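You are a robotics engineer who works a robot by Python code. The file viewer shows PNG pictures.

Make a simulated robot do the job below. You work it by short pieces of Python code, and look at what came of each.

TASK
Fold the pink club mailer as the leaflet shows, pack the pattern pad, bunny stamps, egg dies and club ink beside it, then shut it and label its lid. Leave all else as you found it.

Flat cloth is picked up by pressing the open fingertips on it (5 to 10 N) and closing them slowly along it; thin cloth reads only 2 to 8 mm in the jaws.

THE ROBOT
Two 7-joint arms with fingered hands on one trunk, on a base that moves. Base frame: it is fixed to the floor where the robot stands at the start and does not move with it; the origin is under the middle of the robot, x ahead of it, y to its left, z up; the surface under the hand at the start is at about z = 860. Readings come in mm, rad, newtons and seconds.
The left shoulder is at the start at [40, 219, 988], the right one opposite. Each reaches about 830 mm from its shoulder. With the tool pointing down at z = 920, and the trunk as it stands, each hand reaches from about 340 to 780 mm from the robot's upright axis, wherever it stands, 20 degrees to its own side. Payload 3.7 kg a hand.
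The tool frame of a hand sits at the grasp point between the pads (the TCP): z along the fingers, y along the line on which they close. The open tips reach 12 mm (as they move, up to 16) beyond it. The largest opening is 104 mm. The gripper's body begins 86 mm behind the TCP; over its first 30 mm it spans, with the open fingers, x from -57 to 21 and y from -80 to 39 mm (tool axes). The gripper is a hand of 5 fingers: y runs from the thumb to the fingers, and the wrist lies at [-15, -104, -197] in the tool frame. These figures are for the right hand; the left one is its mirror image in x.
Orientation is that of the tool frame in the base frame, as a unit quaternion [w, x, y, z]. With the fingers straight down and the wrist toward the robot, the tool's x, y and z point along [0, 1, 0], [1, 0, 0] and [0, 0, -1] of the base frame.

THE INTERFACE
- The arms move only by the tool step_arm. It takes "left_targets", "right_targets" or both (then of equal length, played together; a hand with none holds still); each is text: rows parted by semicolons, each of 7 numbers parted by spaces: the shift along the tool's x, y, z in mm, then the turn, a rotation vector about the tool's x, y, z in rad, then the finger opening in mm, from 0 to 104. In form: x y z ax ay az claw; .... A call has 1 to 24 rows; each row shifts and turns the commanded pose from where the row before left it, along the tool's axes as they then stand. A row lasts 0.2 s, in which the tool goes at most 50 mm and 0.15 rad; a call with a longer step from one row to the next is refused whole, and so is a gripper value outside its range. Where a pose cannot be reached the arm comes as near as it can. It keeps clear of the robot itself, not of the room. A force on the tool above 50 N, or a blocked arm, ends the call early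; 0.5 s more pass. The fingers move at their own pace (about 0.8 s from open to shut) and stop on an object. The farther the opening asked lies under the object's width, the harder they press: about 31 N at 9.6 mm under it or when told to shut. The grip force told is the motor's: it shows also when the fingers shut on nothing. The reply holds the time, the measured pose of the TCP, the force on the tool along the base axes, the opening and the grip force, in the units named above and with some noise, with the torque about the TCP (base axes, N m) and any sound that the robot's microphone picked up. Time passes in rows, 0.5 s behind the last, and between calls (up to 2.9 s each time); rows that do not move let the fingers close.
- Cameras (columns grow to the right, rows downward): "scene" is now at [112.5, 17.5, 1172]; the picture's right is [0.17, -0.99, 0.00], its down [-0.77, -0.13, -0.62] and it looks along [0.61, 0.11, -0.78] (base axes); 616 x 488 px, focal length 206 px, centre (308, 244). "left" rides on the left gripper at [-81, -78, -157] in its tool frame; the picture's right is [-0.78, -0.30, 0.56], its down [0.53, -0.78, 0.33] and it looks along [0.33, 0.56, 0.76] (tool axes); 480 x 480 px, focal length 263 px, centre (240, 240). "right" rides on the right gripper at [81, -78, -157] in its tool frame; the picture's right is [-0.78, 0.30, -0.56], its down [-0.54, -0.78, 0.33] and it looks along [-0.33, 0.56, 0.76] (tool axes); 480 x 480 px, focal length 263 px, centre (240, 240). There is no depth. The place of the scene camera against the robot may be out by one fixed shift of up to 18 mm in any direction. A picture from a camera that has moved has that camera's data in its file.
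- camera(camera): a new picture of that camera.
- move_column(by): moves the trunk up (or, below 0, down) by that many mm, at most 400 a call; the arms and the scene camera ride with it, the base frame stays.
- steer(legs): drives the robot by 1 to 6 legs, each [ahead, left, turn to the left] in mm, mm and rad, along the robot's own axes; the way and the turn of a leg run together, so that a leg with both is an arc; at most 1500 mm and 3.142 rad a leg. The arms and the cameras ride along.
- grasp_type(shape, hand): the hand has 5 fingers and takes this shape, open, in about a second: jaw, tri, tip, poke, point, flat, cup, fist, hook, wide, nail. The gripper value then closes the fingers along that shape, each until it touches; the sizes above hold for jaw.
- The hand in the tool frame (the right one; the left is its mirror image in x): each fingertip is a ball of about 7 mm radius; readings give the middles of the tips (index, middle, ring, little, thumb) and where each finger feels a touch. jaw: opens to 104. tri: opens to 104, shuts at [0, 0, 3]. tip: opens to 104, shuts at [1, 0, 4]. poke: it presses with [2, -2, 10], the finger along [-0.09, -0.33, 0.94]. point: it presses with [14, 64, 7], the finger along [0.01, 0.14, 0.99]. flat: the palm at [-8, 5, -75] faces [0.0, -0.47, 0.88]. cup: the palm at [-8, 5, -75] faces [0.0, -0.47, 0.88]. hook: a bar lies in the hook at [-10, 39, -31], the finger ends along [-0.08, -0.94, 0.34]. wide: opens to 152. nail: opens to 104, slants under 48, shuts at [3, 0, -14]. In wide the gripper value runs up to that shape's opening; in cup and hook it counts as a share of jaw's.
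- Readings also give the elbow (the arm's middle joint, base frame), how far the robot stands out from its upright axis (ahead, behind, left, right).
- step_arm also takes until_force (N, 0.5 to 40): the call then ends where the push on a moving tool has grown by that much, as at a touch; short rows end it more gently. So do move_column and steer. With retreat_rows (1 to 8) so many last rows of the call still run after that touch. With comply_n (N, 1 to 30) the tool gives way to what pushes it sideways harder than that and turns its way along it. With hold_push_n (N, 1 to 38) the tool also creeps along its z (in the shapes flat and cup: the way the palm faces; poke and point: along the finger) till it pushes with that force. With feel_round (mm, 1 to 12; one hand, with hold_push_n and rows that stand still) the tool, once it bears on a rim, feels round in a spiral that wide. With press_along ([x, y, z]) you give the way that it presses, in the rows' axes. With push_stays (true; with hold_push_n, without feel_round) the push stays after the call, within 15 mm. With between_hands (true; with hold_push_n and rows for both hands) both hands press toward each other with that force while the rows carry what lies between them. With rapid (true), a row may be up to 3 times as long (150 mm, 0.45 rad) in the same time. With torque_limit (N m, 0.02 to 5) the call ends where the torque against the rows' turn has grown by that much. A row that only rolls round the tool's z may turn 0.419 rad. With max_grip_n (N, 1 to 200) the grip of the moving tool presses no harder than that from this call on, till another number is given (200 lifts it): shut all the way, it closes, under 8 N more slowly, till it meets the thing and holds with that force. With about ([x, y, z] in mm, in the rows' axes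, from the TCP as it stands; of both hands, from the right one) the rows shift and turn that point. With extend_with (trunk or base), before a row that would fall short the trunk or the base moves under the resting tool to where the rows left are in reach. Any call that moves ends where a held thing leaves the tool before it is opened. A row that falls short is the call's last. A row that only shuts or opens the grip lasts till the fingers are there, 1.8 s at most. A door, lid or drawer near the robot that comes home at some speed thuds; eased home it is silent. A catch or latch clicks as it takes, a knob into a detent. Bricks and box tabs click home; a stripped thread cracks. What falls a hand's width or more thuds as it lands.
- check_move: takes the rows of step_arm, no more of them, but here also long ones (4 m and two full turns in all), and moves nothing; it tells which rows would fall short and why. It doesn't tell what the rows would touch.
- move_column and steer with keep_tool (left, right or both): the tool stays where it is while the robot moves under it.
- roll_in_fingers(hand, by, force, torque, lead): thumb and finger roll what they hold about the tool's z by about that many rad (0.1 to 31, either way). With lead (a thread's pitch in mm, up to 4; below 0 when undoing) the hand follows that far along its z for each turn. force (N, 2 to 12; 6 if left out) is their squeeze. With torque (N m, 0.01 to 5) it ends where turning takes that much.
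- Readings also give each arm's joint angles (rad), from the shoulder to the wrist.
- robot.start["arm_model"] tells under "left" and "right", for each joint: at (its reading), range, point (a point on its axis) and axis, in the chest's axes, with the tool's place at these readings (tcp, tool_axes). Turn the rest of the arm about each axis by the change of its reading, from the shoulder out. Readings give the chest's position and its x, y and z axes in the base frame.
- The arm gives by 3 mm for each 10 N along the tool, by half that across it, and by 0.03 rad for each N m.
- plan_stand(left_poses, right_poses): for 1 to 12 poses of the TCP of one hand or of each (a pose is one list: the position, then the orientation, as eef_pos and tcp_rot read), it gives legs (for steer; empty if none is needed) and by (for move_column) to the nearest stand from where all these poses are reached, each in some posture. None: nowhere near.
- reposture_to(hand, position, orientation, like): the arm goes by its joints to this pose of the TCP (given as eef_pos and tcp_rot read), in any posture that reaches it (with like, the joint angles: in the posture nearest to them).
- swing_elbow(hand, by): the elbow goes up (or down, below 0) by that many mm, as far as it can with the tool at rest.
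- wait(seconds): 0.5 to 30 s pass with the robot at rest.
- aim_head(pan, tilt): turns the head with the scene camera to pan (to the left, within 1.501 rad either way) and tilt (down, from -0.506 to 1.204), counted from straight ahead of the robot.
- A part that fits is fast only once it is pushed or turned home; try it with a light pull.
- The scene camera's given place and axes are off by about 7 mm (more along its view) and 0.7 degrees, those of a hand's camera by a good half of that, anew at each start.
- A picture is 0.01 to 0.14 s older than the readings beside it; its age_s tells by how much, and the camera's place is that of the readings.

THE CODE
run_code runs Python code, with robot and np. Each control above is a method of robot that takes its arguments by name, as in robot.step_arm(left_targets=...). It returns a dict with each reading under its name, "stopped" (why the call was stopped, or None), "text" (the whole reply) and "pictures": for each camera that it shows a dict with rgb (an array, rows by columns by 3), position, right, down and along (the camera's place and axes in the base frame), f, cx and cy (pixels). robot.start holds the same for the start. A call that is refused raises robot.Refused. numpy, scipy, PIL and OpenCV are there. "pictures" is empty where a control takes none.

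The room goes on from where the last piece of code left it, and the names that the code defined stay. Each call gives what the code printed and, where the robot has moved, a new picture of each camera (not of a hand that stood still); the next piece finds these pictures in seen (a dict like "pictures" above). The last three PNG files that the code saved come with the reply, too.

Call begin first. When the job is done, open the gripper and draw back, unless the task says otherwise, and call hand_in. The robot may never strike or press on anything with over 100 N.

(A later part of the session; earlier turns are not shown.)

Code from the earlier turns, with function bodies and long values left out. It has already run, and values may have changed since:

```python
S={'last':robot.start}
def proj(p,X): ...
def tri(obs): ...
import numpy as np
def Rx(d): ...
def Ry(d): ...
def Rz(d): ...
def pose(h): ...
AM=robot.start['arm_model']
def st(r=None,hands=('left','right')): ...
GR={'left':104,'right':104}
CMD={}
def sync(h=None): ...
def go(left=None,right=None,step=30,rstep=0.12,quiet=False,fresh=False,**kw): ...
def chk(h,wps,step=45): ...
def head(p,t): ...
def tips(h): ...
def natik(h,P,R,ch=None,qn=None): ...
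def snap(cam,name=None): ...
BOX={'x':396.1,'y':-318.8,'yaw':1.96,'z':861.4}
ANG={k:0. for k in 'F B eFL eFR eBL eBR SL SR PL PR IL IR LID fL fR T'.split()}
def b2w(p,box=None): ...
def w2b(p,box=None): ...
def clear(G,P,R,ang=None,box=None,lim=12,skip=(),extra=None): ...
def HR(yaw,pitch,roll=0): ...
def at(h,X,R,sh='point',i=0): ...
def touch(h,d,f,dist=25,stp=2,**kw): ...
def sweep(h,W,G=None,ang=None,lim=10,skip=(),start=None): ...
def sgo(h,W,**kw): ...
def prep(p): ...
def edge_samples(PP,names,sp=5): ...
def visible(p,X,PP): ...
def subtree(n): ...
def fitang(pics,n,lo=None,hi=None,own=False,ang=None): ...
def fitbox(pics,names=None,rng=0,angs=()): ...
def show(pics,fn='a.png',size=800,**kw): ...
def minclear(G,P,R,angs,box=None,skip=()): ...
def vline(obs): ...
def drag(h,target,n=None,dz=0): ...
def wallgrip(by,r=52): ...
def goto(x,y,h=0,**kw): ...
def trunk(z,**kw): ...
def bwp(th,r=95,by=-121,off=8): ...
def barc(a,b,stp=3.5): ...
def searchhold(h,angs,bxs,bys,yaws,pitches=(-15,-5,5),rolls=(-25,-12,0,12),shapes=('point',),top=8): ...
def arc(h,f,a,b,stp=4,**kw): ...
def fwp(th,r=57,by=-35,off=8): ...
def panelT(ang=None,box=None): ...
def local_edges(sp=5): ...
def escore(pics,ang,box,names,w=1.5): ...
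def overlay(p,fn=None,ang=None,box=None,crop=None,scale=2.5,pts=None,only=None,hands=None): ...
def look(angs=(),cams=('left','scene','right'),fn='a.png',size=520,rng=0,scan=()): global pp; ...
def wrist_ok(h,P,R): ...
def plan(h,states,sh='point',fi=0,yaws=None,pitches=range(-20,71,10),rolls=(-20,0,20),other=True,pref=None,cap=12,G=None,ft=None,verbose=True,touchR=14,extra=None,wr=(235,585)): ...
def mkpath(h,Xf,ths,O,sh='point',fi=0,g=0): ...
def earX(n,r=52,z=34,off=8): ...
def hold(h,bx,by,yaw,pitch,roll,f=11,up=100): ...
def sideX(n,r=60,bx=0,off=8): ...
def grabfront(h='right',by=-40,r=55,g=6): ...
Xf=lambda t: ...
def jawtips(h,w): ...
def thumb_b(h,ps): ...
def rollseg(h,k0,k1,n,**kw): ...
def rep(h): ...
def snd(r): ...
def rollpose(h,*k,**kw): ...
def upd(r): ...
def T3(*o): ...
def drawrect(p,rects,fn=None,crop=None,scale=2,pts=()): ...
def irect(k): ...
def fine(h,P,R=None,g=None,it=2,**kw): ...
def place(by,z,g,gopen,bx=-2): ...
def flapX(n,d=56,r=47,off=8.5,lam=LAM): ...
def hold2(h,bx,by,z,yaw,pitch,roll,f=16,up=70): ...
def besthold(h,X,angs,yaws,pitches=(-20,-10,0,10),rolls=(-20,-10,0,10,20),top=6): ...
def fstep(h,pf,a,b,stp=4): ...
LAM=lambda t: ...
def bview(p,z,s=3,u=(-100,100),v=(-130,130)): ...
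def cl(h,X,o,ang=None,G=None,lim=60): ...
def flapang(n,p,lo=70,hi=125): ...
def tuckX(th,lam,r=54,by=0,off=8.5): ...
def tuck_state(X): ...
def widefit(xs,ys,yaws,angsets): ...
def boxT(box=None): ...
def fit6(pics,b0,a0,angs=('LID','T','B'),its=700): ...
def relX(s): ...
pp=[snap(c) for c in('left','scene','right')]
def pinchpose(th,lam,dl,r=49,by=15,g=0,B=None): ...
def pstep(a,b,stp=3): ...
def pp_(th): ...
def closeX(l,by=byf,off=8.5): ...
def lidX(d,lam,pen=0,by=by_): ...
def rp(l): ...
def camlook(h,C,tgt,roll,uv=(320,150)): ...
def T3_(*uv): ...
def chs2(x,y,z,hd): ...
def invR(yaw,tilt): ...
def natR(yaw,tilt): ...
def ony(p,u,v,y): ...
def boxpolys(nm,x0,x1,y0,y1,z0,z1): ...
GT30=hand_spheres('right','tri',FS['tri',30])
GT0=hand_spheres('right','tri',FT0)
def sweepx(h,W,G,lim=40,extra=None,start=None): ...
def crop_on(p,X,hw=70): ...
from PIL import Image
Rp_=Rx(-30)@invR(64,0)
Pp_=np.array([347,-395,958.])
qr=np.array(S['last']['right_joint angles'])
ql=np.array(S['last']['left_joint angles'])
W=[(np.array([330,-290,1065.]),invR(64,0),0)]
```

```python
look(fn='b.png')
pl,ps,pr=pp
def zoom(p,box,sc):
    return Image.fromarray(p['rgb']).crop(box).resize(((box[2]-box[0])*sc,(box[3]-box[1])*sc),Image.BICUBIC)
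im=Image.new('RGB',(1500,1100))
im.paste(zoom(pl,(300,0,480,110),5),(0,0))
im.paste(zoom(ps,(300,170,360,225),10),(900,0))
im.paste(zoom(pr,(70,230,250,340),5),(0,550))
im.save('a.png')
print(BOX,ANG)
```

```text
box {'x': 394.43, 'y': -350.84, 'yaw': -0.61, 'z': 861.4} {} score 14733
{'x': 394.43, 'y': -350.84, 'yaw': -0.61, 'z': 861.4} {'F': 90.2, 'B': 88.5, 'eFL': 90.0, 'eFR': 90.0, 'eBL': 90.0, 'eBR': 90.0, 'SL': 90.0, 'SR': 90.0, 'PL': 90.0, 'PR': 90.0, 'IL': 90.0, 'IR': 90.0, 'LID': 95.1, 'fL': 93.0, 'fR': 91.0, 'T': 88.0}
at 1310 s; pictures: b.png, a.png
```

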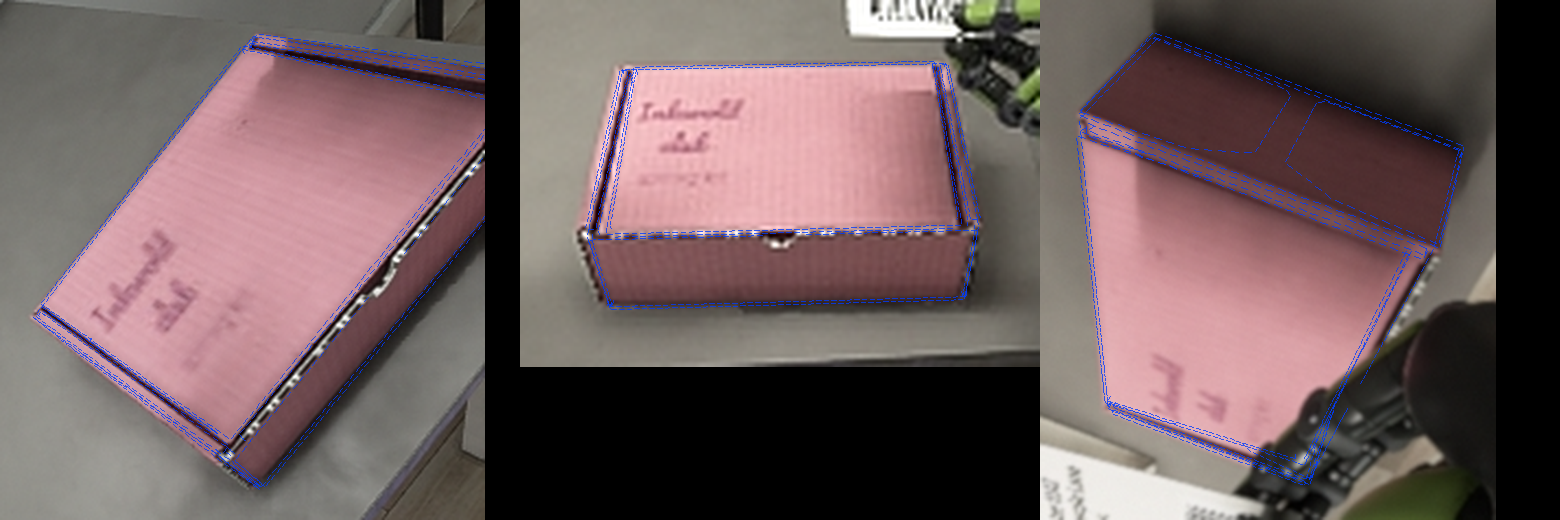

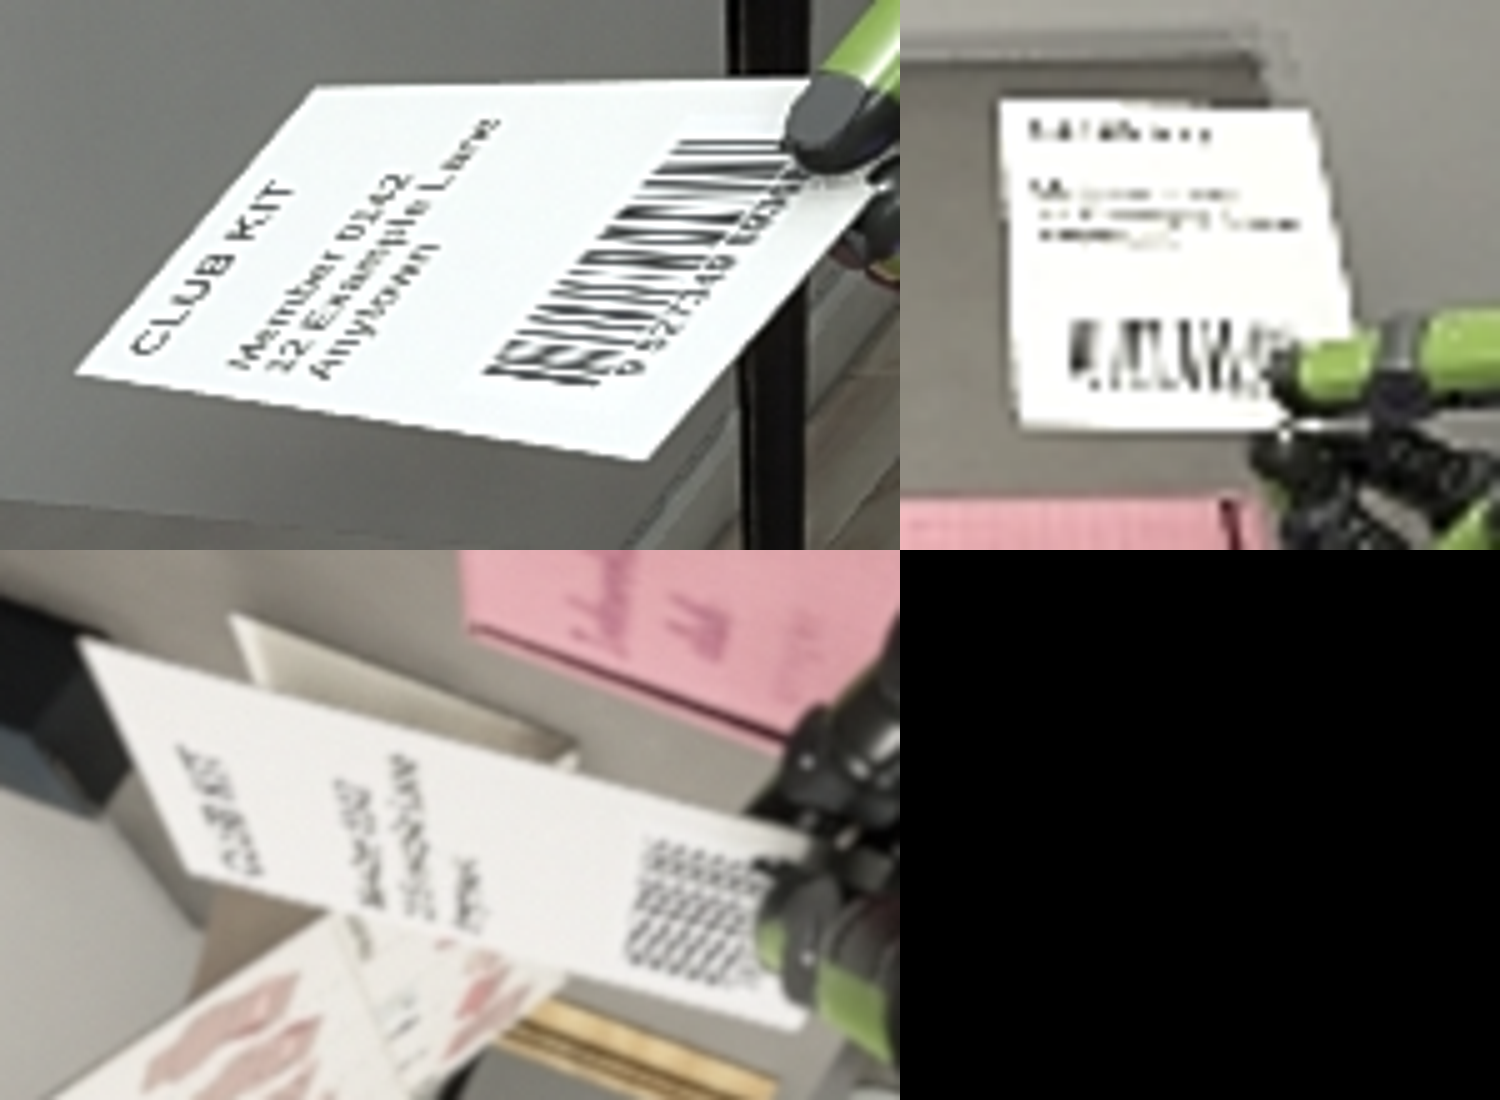

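```python
from scipy.optimize import least_squares
from scipy.spatial.transform import Rotation as Rot
LLn,LWd=114.5,77.0
LC={'nL':np.array([-LLn/2,LWd/2,0]),'nR':np.array([-LLn/2,-LWd/2,0]),'fR':np.array([LLn/2,-LWd/2,0]),'fL':np.array([LLn/2,LWd/2,0])}
def fitlab(obs,x0):
    def f(x):
        Rm=Rot.from_rotvec(x[3:]).as_matrix(); e=[]
        for p,k,u,v,w in obs:
            uv=np.array(proj(p,x[:3]+Rm@LC[k])).ravel()[:2]; e+= list((uv-[u,v])*w)
        return np.array(e)
    s=least_squares(f,x0); return s.x,np.round(f(s.x),1)
obs=[(pl,'fL',315.2,74.6,1),(pl,'fR',363.4,17.2,1),(pl,'nL',429.2,92.2,1),
     (ps,'fL',309.7,179.9,1),(ps,'fR',341.1,180.9,1),(ps,'nL',312,212.8,1),
     (pr,'fR',85.2,247.4,1),(pr,'fL',107.6,294.4,1),(pr,'nL',230,326.4,1)]
x,e=fitlab(obs,np.array([390,-425,1070,0,0,0.]))
print(np.round(x,3),e)
Rm=Rot.from_rotvec(x[3:]).as_matrix()
print('ypr',Rot.from_matrix(Rm).as_euler('ZYX',degrees=True))
for k in LC: print(k,np.round(x[:3]+Rm@LC[k],1))
for k in ['fL','fR','nL']: print(k,tri([(p,u,v) for p,kk,u,v,w in obs if kk==k]))
P,R=pose('right'); print(P)
print('tcp in label',np.round(Rm.T@(P-x[:3]),1), 'tips',np.round((np.array(tips('right'))-x[:3])@Rm,1))
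for sub in (obs[:3],obs[6:],obs[:3]+obs[6:]):
    x2,e=fitlab(sub,x); print(np.round(x2[:3],1),np.round(Rot.from_rotvec(x2[3:]).as_euler('ZYX',degrees=True),1),e)
```

```text
[ 391.41  -428.497 1071.625    0.061   -0.107   -0.016] [-1.1 -0.4 -0.9 -0.7 -0.3 -0.5  0.7 -0.2  0.3  0.2  0.3 -0.7  1.   0.1  0.7 -0.3  0.3 -0.7]
ypr [-1.112 -6.114  3.539]
nL [ 335.  -389.  1067.9]
nR [ 334.  -465.8 1063.2]
fR [ 447.8 -468.  1075.4]
fL [ 448.8 -391.2 1080.1]
fL (array([ 448.516, -390.567, 1079.914]), [array([-1.2,  0.3]), array([ 0.4, -0.1]), array([ 1.3, -0.1])])
fR (array([ 447.931, -467.816, 1075.226]), [array([-1. , -0.3]), array([0.2, 0.2]), array([1.1, 0. ])])
nL (array([ 334.426, -388.354, 1067.685]), [array([-0.1,  0.4]), array([-0. , -0.5]), array([ 0.8, -0.5])])
[ 341.9 -453.4 1065.1]
tcp in label [-49.4 -25.9   0.3] tips [[ -41.2  -26.1   -5.1]
 [ -57.   -18.5   -4.9]
 [ -98.4  -76.1   13.4]
 [-111.1  -75.1   16.2]
 [ -47.6  -22.5    7. ]]
[ 392.2 -430.1 1069.6] [-1.2 -6.1  3.5] [ 0. -0.  0. -0.  0. -0.]
[ 391.6 -429.2 1072.3] [-1.1 -6.   3.7] [-0. -0. -0. -0.  0. -0.]
[ 391.4 -428.6 1071.7] [-1.2 -6.1  3.6] [-1.1 -0.5 -0.8 -0.8 -0.4 -0.6  1.  -0.   0.6 -0.4  0.2 -0.6]
at 1310 s; pictures: none, as the robot has not moved
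```

```python
P,R=pose('right')
LT=R.T@(x[:3]-P); LR=R.T@Rm
print(np.round(LT,1),np.round(LR,3))
BOX.update({'x':393.8,'y':-350.8,'yaw':-1.3})
for d in (0,):
    print([np.round(lidX(d_,ANG['LID'],0,18),1) for d_ in (10,80,150)])
Rl=HR(-50,8)
sync()
X1=b2w([52,16,95])
W=[(*at('left',X1+[0,25,60],Rl),GR['left']),(*at('left',X1,Rl),GR['left'])]
print(GR)
r=sgo('left',W,step=25)
print(np.round(tips('left')[0],1))
```

```text
[34.3 -6.7 43.5] [[ 0.909 -0.41  -0.075]
 [-0.11  -0.062 -0.992]
 [ 0.402  0.91  -0.101]]
[array([ 464.1, -334.4,  942.3]), array([ 394.3, -332.8,  937.9]), array([ 324.4, -331.2,  933.5])]
{'left': 0, 'right': 0}
t 1312.3 stopped: None
  left [417.1, -279.5, 948.4] z [ 0.09 -0.1  -0.99] y [ 0.64 -0.76  0.14] F [0.4, -0.2, -0.5] w 96.0 g 0.0 point
     q [1.342, 0.646, -1.323, 1.609, 1.332, -0.901, 0.08] elb [151.8, 51.8, 1099.6]
  * right_touch [[6.7, -1.5, 2.9], [-9.6, 0.3, 2.9], None, None, [0.2, -0.8, 2.8]]
  * left joints allow a turn about the tool's z of [1.745, -3.142]
[ 445.8 -335.4  956.6]
at 1312 s; pictures: scene, right, left
```

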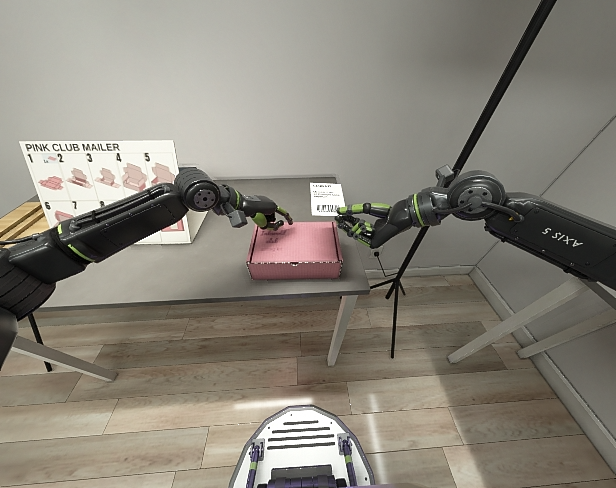

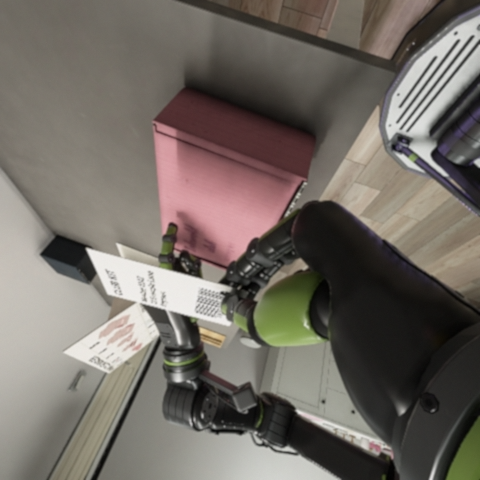

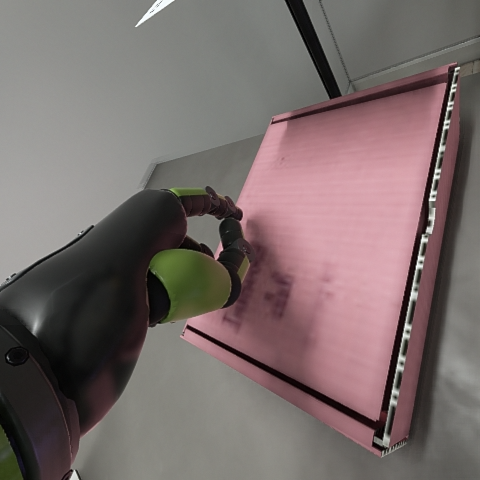

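```python
LZ=[]
for bx_ in (52,-50):
    X1=b2w([bx_,16,90])
    sgo('left',[(*at('left',X1,Rl),0)],step=25,quiet=True)
    r=touch('left',[0,0,-1],1.5,dist=22,stp=1.0)
    t=tips('left')[0]; LZ.append(w2b(t)); print(np.round(w2b(t),1))
    P,R=CMD['left']
    go(left=[(P+[0,0,14],R,0)],quiet=True)
look(fn='b.png',size=700,cams=('left','scene'))
print(np.round(LZ,1))
```

```text
! left off by [ 0.7  1.  10.4] 0.004
touch left stopped in row 14 (left hand): the force on the tool changed by as much as was asked; the commanded pose now lies on the row's line, as far along as the tool got tip [ 446.7 -336.3  940.2] F [-0.6, 0.0, 1.2] {'left_touch': [[-14.2, 62.1, 5.4], None, None, None, None], 'right_touch': [[6.5, -0.9, 3.8], [-9.1, -0.2, 3.5], None, None, [-0.3, -1.0, 2.9]]}
[52.6 15.7 78.8]
  ! left off by [-0.2 -2.6  7.9] 0.003
touch left stopped in row 16 (left hand): the force on the tool changed by as much as was asked; the commanded pose now lies on the row's line, as far along as the tool got tip [ 344.6 -335.5  938.1] F [0.3, 0.4, 0.8] {'left_touch': [[-14.2, 61.6, 4.7], None, None, None, None], 'right_touch': [[7.4, -1.1, 2.8], [-9.1, -0.1, 3.1], None, None, [0.5, -1.0, 3.2]]}
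[-49.6  14.2  76.7]
box {'x': 391.65, 'y': -347.19, 'yaw': -1.47, 'z': 861.4} {} score 9799
[[ 52.6  15.7  78.8]
 [-49.6  14.2  76.7]]
at 1323 s; pictures: scene, right, left, b.png
```

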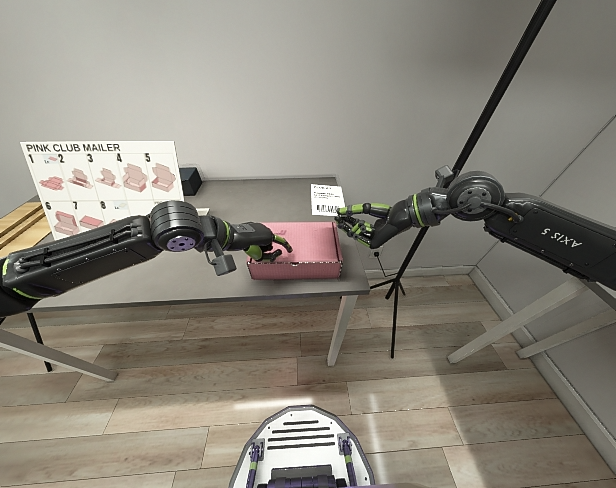

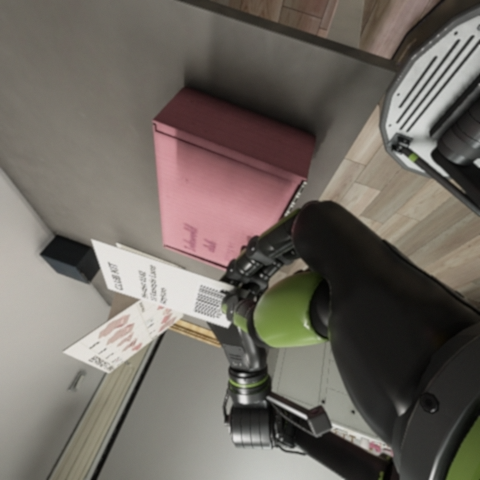

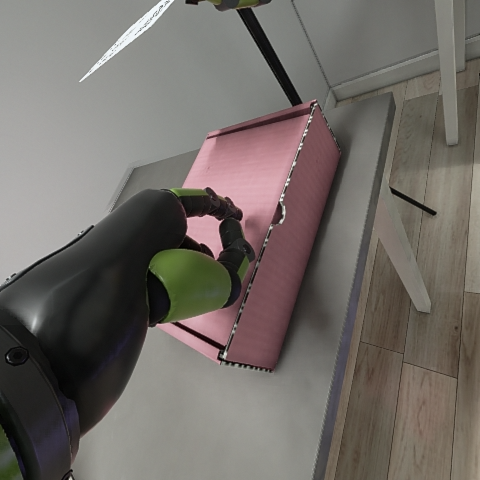

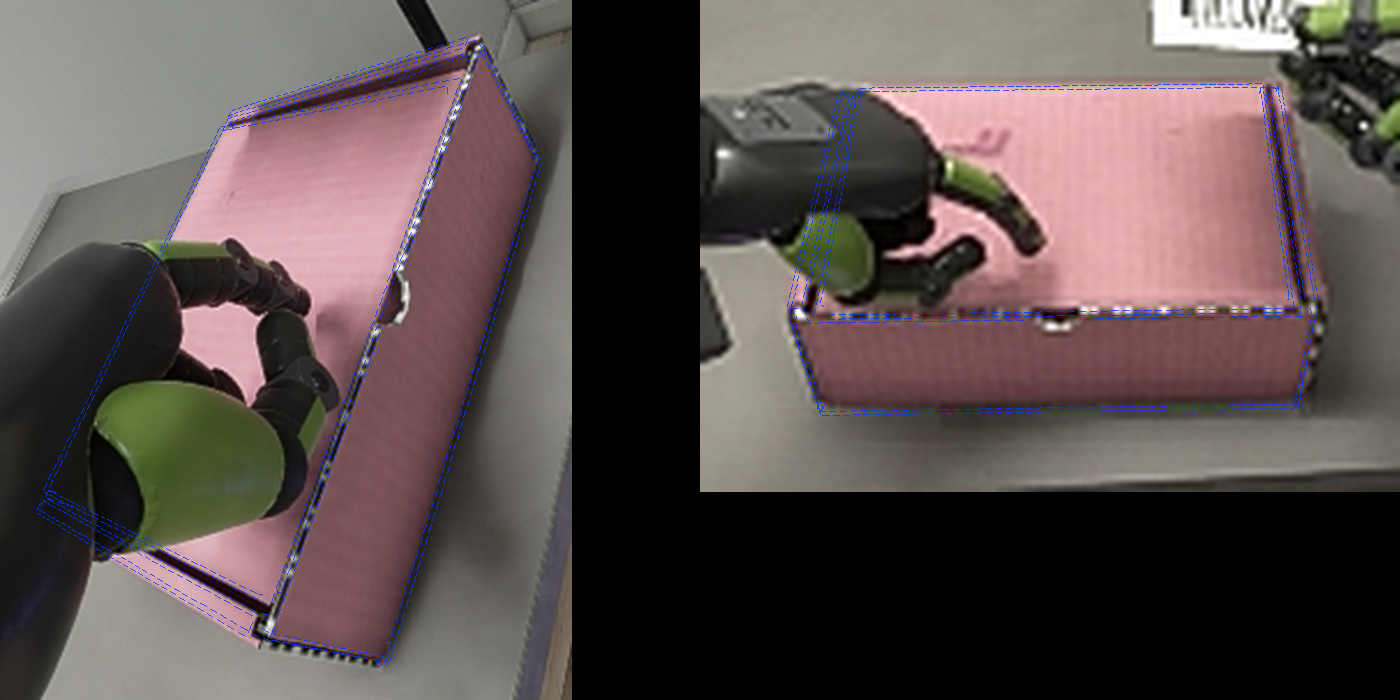

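```python
BOX.update({'x':392.7,'y':-349.7,'yaw':-1.4}); ANG['LID']=92.5
from scipy.ndimage import map_coordinates, gaussian_filter
def labcorners():
    P,R=pose('right'); return {k:P+R@(LT+LR@LC[k]) for k in LC}
def labtarget(th,h=0,bx=2,byl=18.5):
    """label pose with its left edge h over the lid, tilted th"""
    Rb=Rz(BOX['yaw'])@Ry(-1.2)@Rx(-th)
    E=b2w([bx,byl,71.7+h])
    return E-Rb@np.array([0,LWd/2,0]),Rb
def toolfor(C,Rb):
    R=Rb@LR.T; return C-R@LT,R
def trackpts(p,C,Rb,edges,rng=6):
    out=[]; g=gaussian_filter(p['rgb'].astype(float).min(axis=2),0.6)
    for a,b,t0,t1 in edges:
        for t in np.linspace(t0,t1,12):
            Xl=LC[a]*(1-t)+LC[b]*t
            u=np.array(proj(p,C+Rb@Xl)).ravel()[:2]
            ua=np.array(proj(p,C+Rb@LC[a])).ravel()[:2]; ub=np.array(proj(p,C+Rb@LC[b])).ravel()[:2]; uc=np.array(proj(p,C)).ravel()[:2]
            d=(ub-ua)/np.linalg.norm(ub-ua); n=np.array([-d[1],d[0]]); n=n if n@(u-uc)>0 else -n
            s=np.arange(-rng,rng+.01,.25); q=u[None]+s[:,None]*n
            if q.min()<1 or q[:,0].max()>g.shape[1]-2 or q[:,1].max()>g.shape[0]-2: continue
            v=map_coordinates(g,[q[:,1]-.5,q[:,0]-.5],order=1); dv=-(v[4:]-v[:-4]); ss=s[2:-2]
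            # only edges whose inner side is bright
            sc=dv*(v[:-4]>0.72*np.percentile(v,95))
            i=np.argmax(sc)
            if sc[i]>10: out.append((p,a,b,u+ss[i]*n))
    return out
def track(pics,C,Rb,edges=None,it=3):
    edges=edges or [('fL','fR',.08,.92),('fL','nL',.05,.95),('fR','nR',.05,.7),('nL','nR',.08,.45)]
    xx=np.r_[C,Rot.from_matrix(Rb).as_rotvec()]; x0=xx.copy()
    for i in range(it):
        pts=[]
        for p in pics: pts+=trackpts(p,xx[:3],Rot.from_rotvec(xx[3:]).as_matrix(),edges,rng=[9,4,3][min(i,2)])
        def f(x):
            Rm=Rot.from_rotvec(x[3:]).as_matrix(); e=[]
            for p,a,b,q in pts:
                ua=np.array(proj(p,x[:3]+Rm@LC[a])).ravel()[:2]; ub=np.array(proj(p,x[:3]+Rm@LC[b])).ravel()[:2]
                d=(ub-ua)/np.linalg.norm(ub-ua); e.append(d[0]*(q-ua)[1]-d[1]*(q-ua)[0])
            return np.r_[e,(x[:3]-x0[:3])*0.1,(x[3:]-x0[3:])*3]
        s=least_squares(f,xx,loss='soft_l1',f_scale=0.7); xx=s.x
    Rm=Rot.from_rotvec(xx[3:]).as_matrix()
    print('track n',len(pts),'med',round(float(np.median(np.abs(s.fun[:-6]))),2),'corners(box)',{k:np.round(w2b(xx[:3]+Rm@LC[k]),1).tolist() for k in LC})
    return xx[:3],Rm
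def showlab(pics,C,Rb,fn='a.png',size=600,tgt=True):
    from PIL import ImageDraw
    ims=[]
    for p in pics:
        uv=np.array([np.array(proj(p,C+Rb@LC[k])).ravel()[:2] for k in ['nL','nR','fR','fL']])
        c=uv.mean(0); hw=max(np.abs(uv-c).max()*1.5,30); box=(c[0]-hw,c[1]-hw,c[0]+hw,c[1]+hw)
        im=Image.fromarray(p['rgb']).transform((size,size),Image.EXTENT,box,Image.BICUBIC); d=ImageDraw.Draw(im); sc=size/2/hw
        for q in (uv-box[:2])*sc: d.ellipse([q[0]-3,q[1]-3,q[0]+3,q[1]+3],outline=(255,0,0))
        if tgt:
            Ct,Rt=labtarget(0); ut=np.array([np.array(proj(p,Ct+Rt@LC[k])).ravel()[:2] for k in ['nL','nR','fR','fL','nL']])
            d.line([tuple(q) for q in (ut-box[:2])*sc],fill=(0,0,255),width=1)
        ims.append(im)
    o=Image.new('RGB',(size*len(ims),size))
    for i,im in enumerate(ims): o.paste(im,(size*i,0))
    o.save(fn)
def relab(cams=('left','scene','right'),upd_=True):
    global LT,LR,lp
    lp=[snap(c) for c in cams]; P,R=pose('right')
    C,Rb=track(lp,P+R@LT,R@LR); 
    if upd_: LT=R.T@(C-P); LR=R.T@Rb
    print('in tool',np.round(R.T@(C-P),1),np.round(Rot.from_matrix(invR(66,0)@R.T@Rb).as_euler('ZYX',degrees=True),1))
    showlab(lp,C,Rb); return C,Rb
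sgo('left',[(*at('left',b2w([-10,70,125]),Rl),0)],step=25,quiet=True)
C_,Rb_=relab(('scene','right'))
for th in (20,24,28,32):
    P,R=toolfor(*labtarget(th)); print(th,np.round(w2b(P),1),clear(GT0,P,R,lim=15),'|',clear(GT30,P,R,lim=10))
```

```text
track n 88 med 0.35 corners(box) {'nL': [-55.0, -40.6, 208.6], 'nR': [-54.8, -117.1, 200.0], 'fR': [59.5, -117.6, 206.5], 'fL': [59.3, -41.1, 215.2]}
in tool [37.  -4.5 43.6] [-0.7 -3.3  6.5]
20 [-49.9 -41.1  93.7] {'index-F': 14.9, 'index-LID': 4.1, 'index-T': 10.5, 'index-PR': 12.8, 'index-IR': 12.8, 'middle-F': -0.4, 'middle-LID': -1.6, 'middle-T': -1.6, 'middle-SR': 14.9, 'middle-PR': 13.1, 'middle-IR': 13.1, 'ring-F': 10.0} | {'index-F': 9.5, 'index-LID': -9.0, 'index-T': 3.3, 'index-PR': 7.0, 'index-IR': 7.0, 'index-fR': 8.0, 'middle-F': -6.7, 'middle-LID': -7.9, 'middle-T': -9.4, 'middle-PR': 8.8, 'middle-IR': 8.8, 'ring-F': 10.0}
24 [-50.  -39.4  97.8] {'index-LID': 9.2, 'middle-F': 4.9, 'middle-LID': 4.8, 'middle-T': 4.9} | {'index-LID': -4.1, 'index-T': 7.2, 'middle-F': -3.3, 'middle-LID': -7.9, 'middle-T': -5.7}
28 [-50.  -37.4 101.8] {'index-LID': 14.2, 'middle-F': 10.8, 'middle-LID': 9.5, 'middle-T': 10.8} | {'index-LID': 1.5, 'middle-F': 1.8, 'middle-LID': -2.7, 'middle-T': 0.1}
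32 [-50.1 -35.  105.6] {'middle-LID': 14.0} | {'index-LID': 7.0, 'middle-F': 7.9, 'middle-LID': 2.4, 'middle-T': 5.3}
at 1325 s; pictures: scene, right, left, a.png
```

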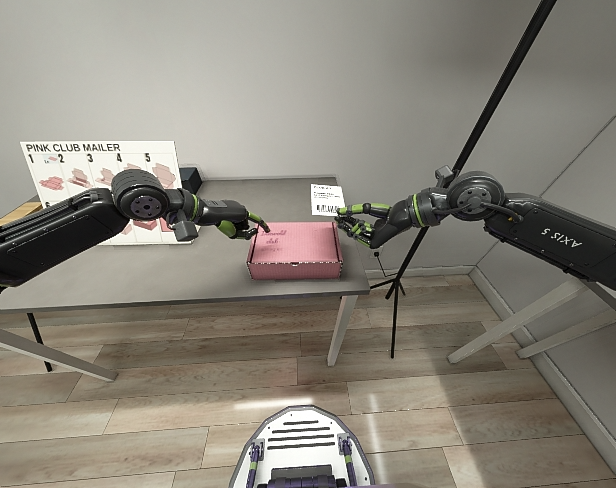

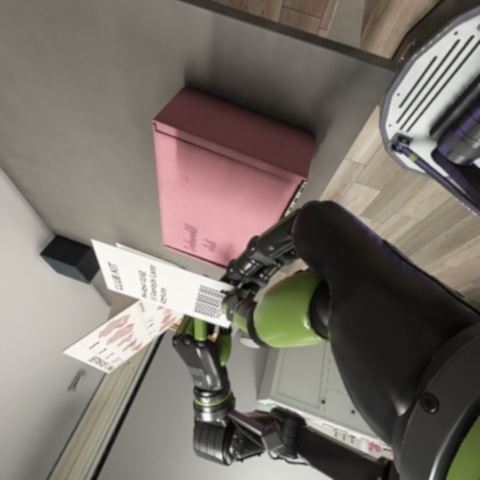

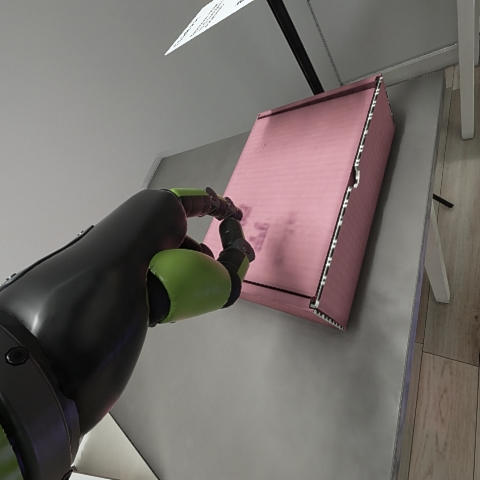

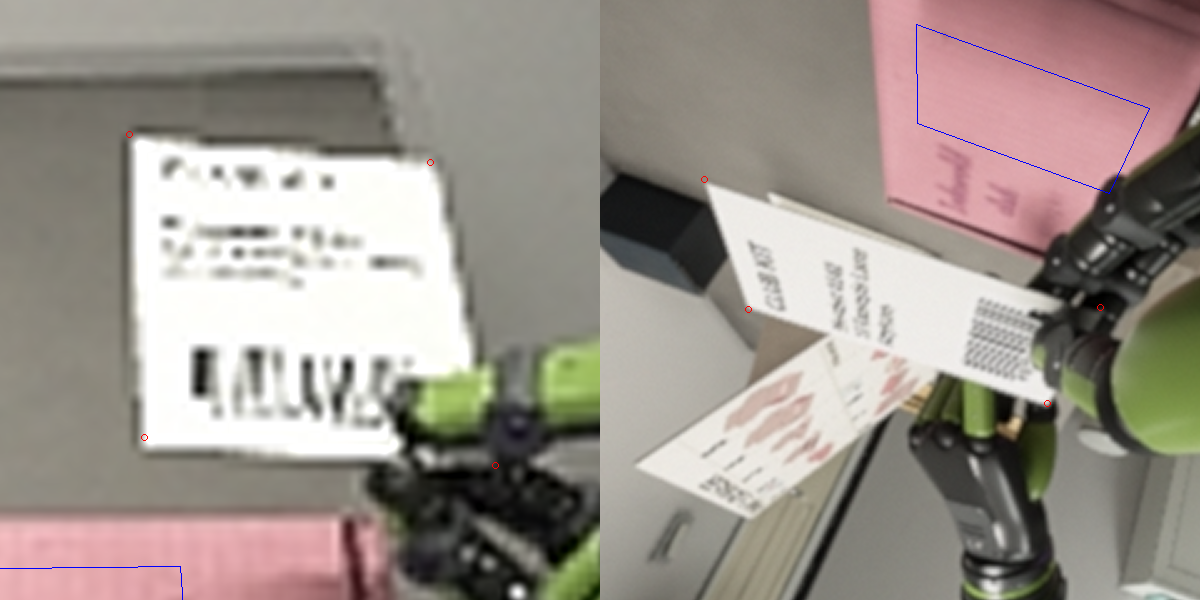

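```python
P1,R1=toolfor(*labtarget(30,70)); P2,R2=toolfor(*labtarget(30,25))
W=[(P1,R1,0),(P2,R2,0)]
print(sweep('right',W,GT0,lim=25))
r=sgo('right',W,step=14,rstep=0.06)
C_,Rb_=relab()
```

```text
{}
t 1328.7 stopped: None
  right [341.0, -385.9, 989.8] z [ 0.43  0.71 -0.56] y [-0.05 -0.59 -0.8 ] F [0.6, -0.9, -0.2] w 0.3 g 8.1 tri
     q [1.562, 0.649, -1.506, 1.977, -1.813, 1.34, 0.133] elb [157.9, -739.1, 1161.2]
  * right_touch [[8.0, 0.6, 2.7], [-10.0, -0.9, 3.2], None, None, [-0.5, -0.3, 2.7]]
  * right joints allow a turn about the tool's z of [6.283, -1.222]
track n 135 med 0.3 corners(box) {'nL': [-57.5, 19.7, 93.5], 'nR': [-58.9, -46.9, 132.1], 'fR': [55.5, -46.9, 136.3], 'fL': [56.9, 19.7, 97.7]}
in tool [34.2 -5.1 45.1] [-1.1 -3.7  6.5]
at 1329 s; pictures: scene, right, a.png
```

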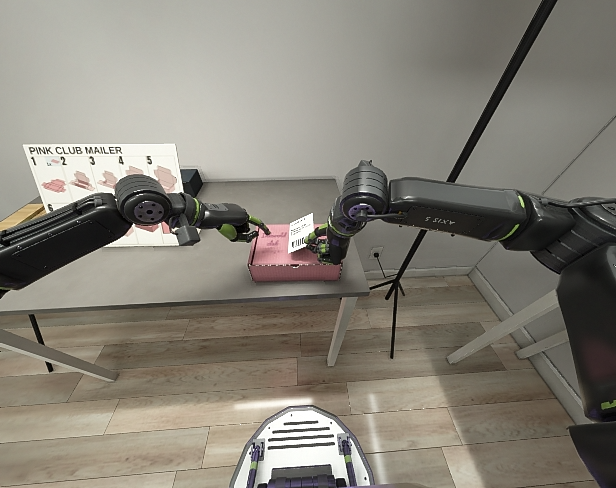

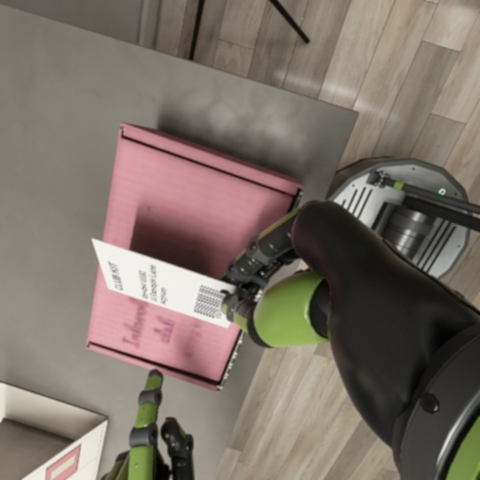

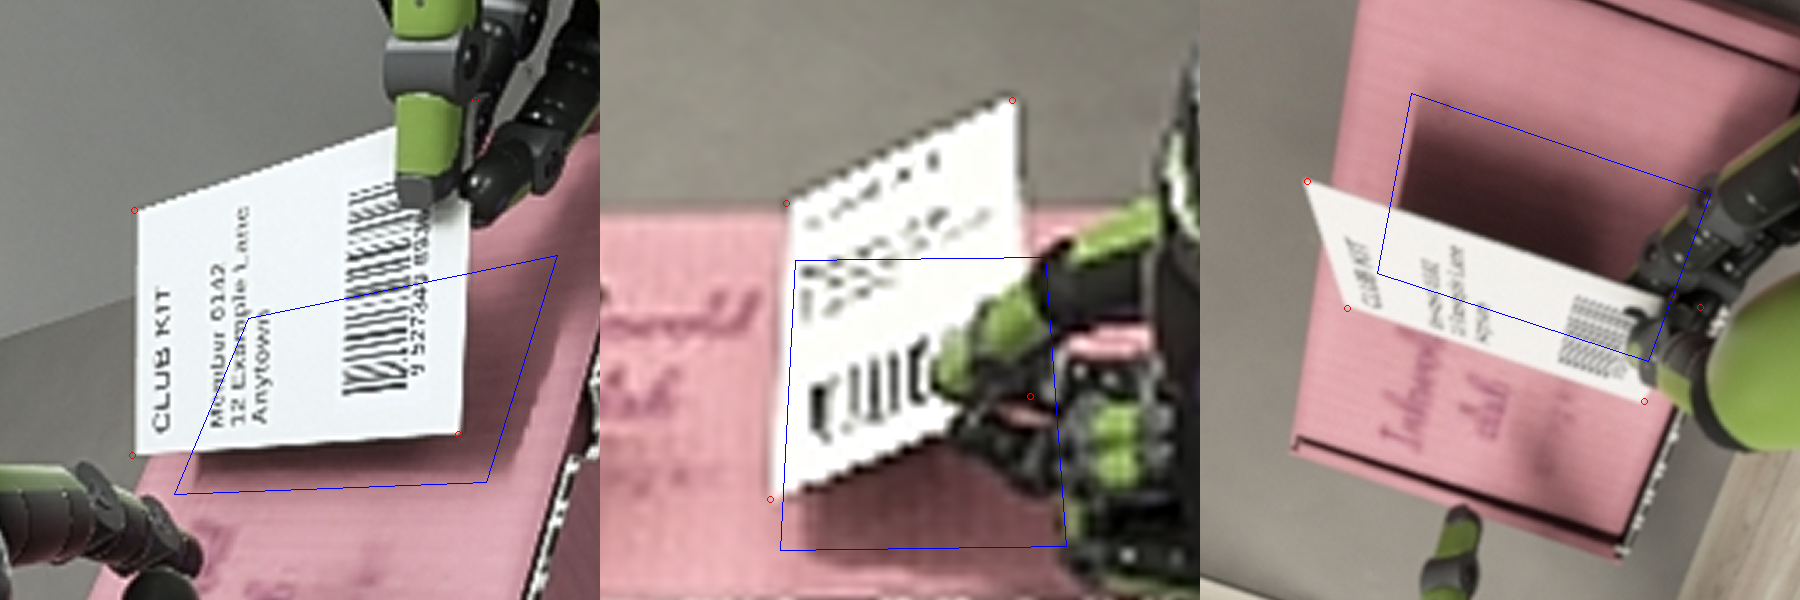

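```python
look(fn='b.png')
P2,R2=toolfor(*labtarget(30,6,byl=19.5))
print(clear(GT0,P2,R2,lim=25))
r=sgo('right',[(P2,R2,0)],step=8,rstep=0.03,quiet=True)
fine('right',P2,R2)
sgo('left',[(*at('left',b2w([-10,40,105]),Rl),0)],step=20,quiet=True)
C_,Rb_=relab()
```

```text
box {'x': 393.93, 'y': -348.27, 'yaw': -1.61, 'z': 861.4} {} score 15176
{'index-LID': 24.0, 'middle-F': 21.8, 'middle-LID': 19.3, 'middle-T': 21.3}
right at [ 344.6 -385.   974.3]
track n 134 med 0.24 corners(box) {'nL': [-56.7, 17.4, 79.4], 'nR': [-56.1, -48.8, 118.8], 'fR': [58.3, -47.3, 119.8], 'fL': [57.8, 18.9, 80.3]}
in tool [33.8 -5.7 44.2] [ 0.3 -3.5  5.7]
at 1332 s; pictures: scene, right, left, b.png, a.png
```

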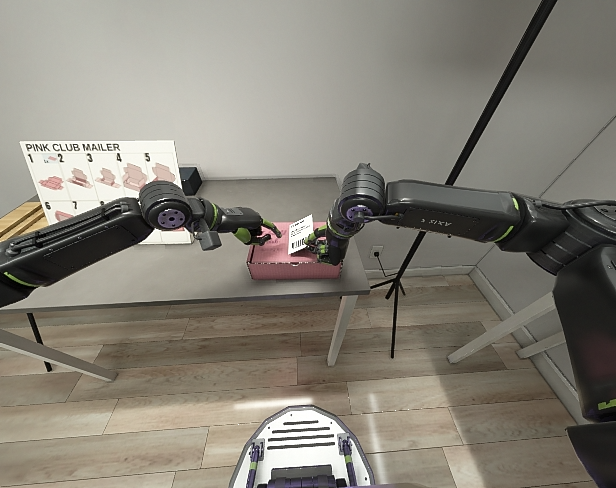

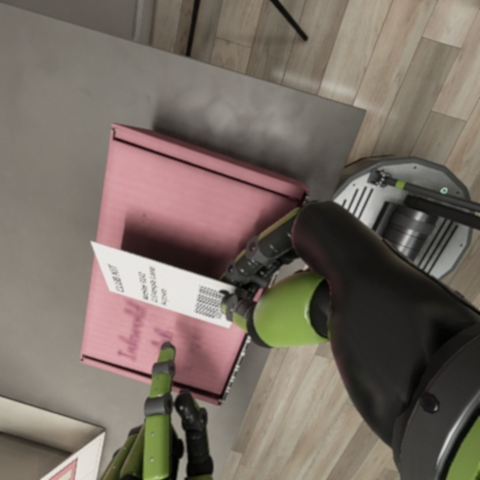

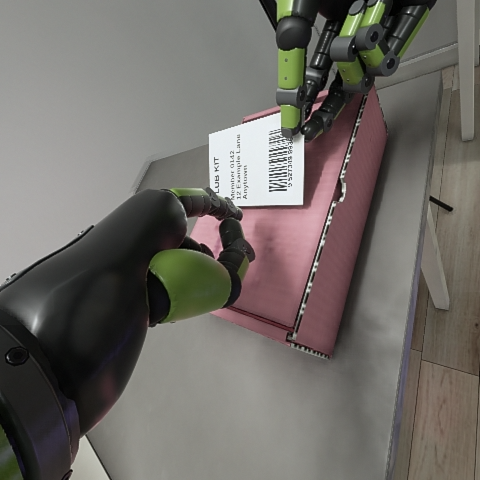

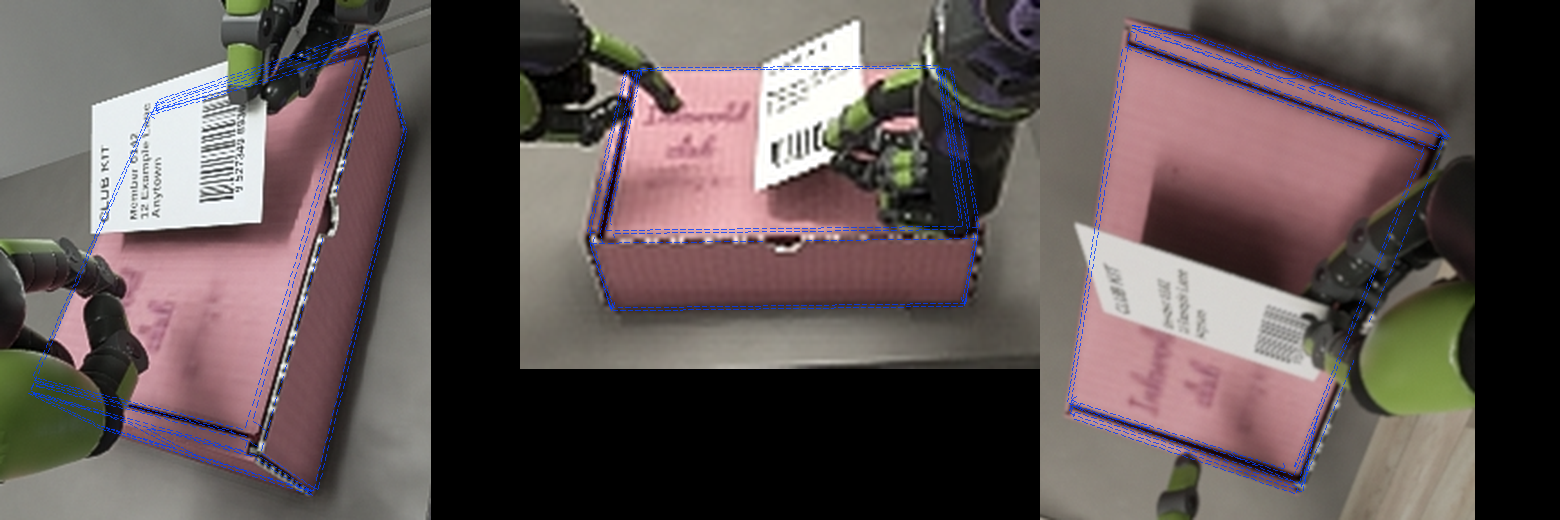

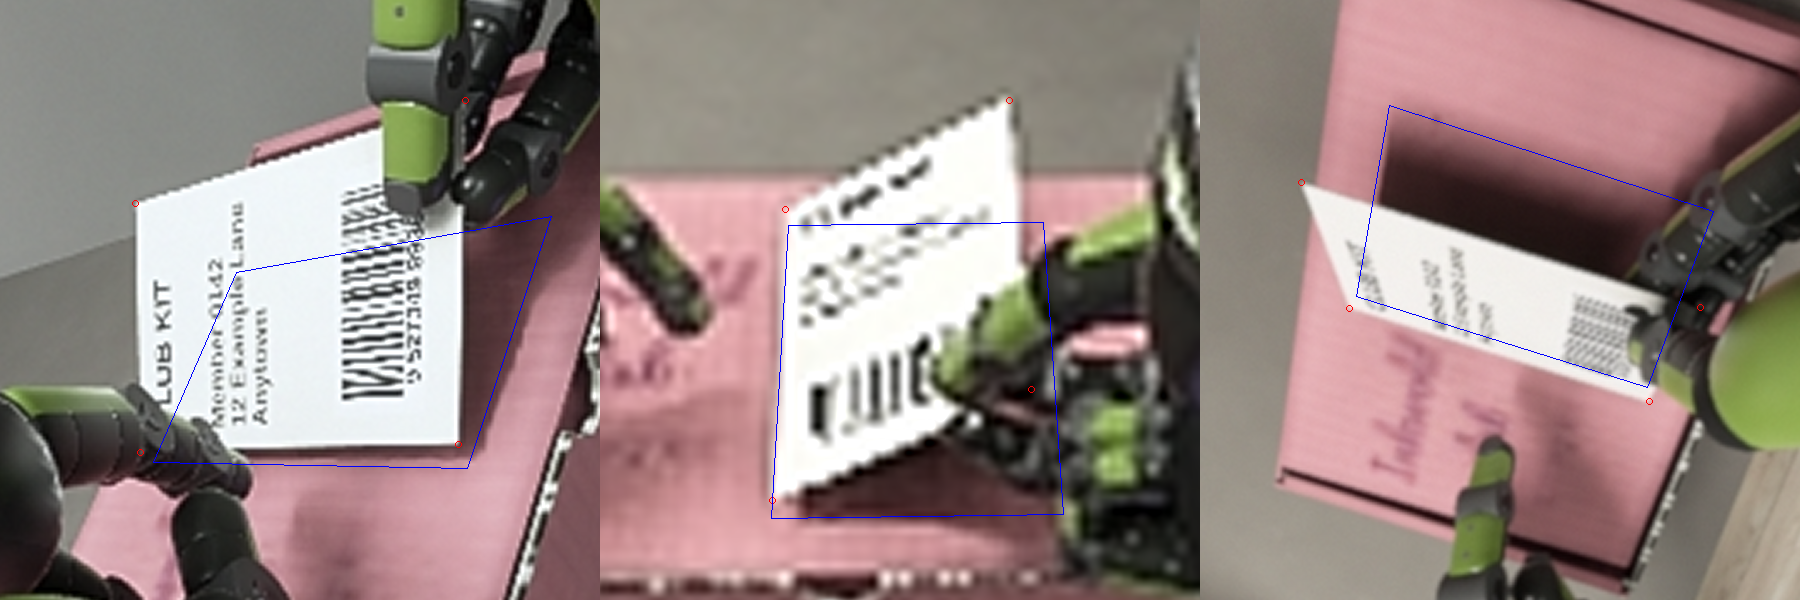

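```python
P2,R2=toolfor(*labtarget(30,0,byl=19.0))
print(clear(GT0,P2,R2,lim=25))
off=CMD['right'][0]-pose('right')[0]
r=sgo('right',[(P2+off,R2,0)],step=2.5,rstep=0.02,until_force=3)
fine('right',P2,R2)
C_,Rb_=relab()
```

```text
{'index-LID': 15.8, 'index-T': 23.9, 'middle-F': 13.2, 'middle-LID': 10.9, 'middle-T': 12.8, 'ring-F': 21.8}
t 1333.2 stopped: None
  right [343.6, -384.8, 964.3] z [ 0.45  0.71 -0.54] y [-0.06 -0.58 -0.81] F [0.3, 0.3, -0.2] w 0.3 g 7.8 tri
     q [1.522, 0.649, -1.522, 1.976, -1.873, 1.306, 0.166] elb [155.2, -738.1, 1143.9]
  * right_touch [[8.4, -1.0, 3.1], [-8.1, -0.9, 3.5], None, None, [0.4, -1.0, 2.8]]
  * right joints allow a turn about the tool's z of [6.283, -1.047]
right at [ 345.2 -383.4  964.1]
track n 134 med 0.27 corners(box) {'nL': [-54.1, 20.0, 70.3], 'nR': [-55.4, -47.2, 107.9], 'fR': [59.1, -47.1, 112.0], 'fL': [60.4, 20.1, 74.5]}
in tool [34.3 -6.1 44.3] [ 0.2 -4.1  6.4]
at 1335 s; pictures: scene, right, a.png
```

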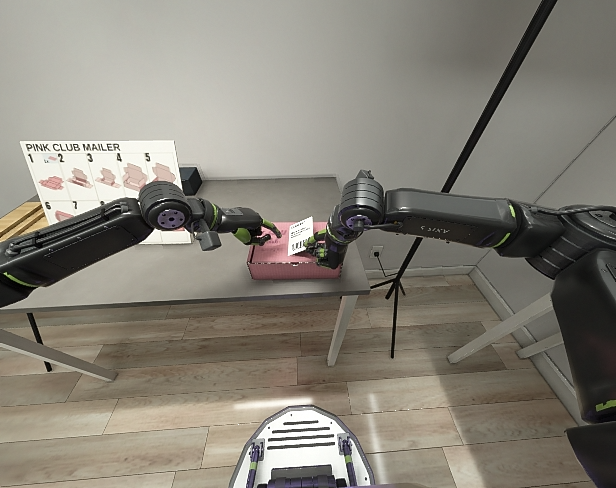

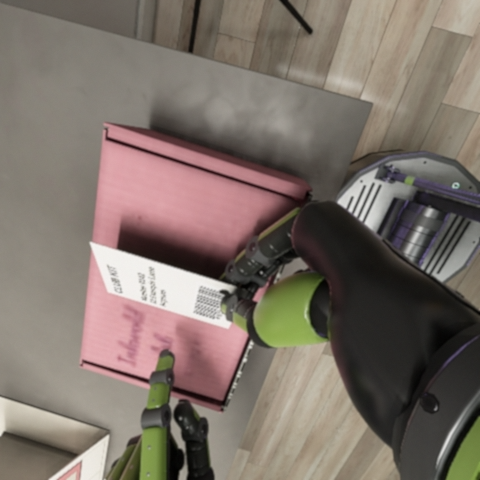

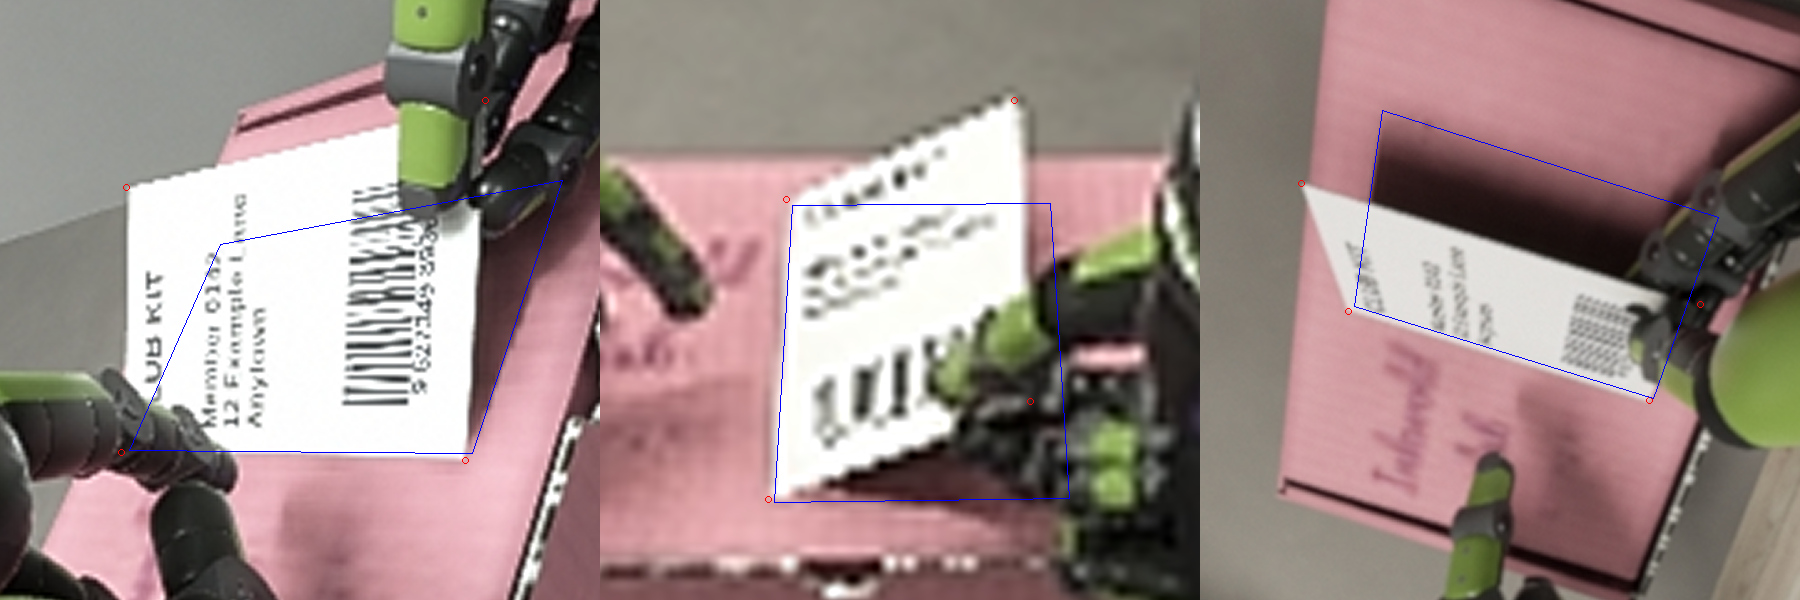

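```python
Pn,Rn=at('left',b2w([-12,13,94]),Rl)
sgo('left',[(Pn,Rn,0)],step=12,quiet=True); fine('left',Pn,Rn)
print(np.round(w2b(tips('left')[0]),1))
r=touch('left',[0,0,-1],1.3,dist=16,stp=0.8)
print(np.round(w2b(tips('left')[0]),1), r['right_contact_force'])
C_,Rb_=relab(upd_=False)
```

```text
! left off by [ 0.7  1.9 -1.7] 0.005
  ! left off by [ 0.2  1.7 -2.2] 0.005
left at [ 352.2 -278.1  945.8]
[-13.2  12.7  92.9]
  ! left off by [-0.7  0.1  7.1] 0.002
touch left stopped in row 17 (left hand): the force on the tool changed by as much as was asked; the commanded pose now lies on the row's line, as far along as the tool got tip [ 380.4 -335.1  945.4] F [-0.1, -0.2, 0.0] {'left_touch': [[-19.2, 68.3, 4.3], None, None, None, None], 'right_touch': [[7.8, -0.5, 3.8], [-7.6, -0.4, 3.0], None, None, [0.8, -1.0, 2.9]]}
[-13.9  12.7  84. ] [-0.2, -0.4, -0.1]
track n 127 med 0.3 corners(box) {'nL': [-53.9, 18.5, 70.2], 'nR': [-56.0, -48.7, 107.6], 'fR': [58.4, -49.9, 111.9], 'fL': [60.5, 17.4, 74.6]}
in tool [33.9 -6.6 43.7] [-0.5 -3.9  6.5]
at 1340 s; pictures: scene, left, a.png
```

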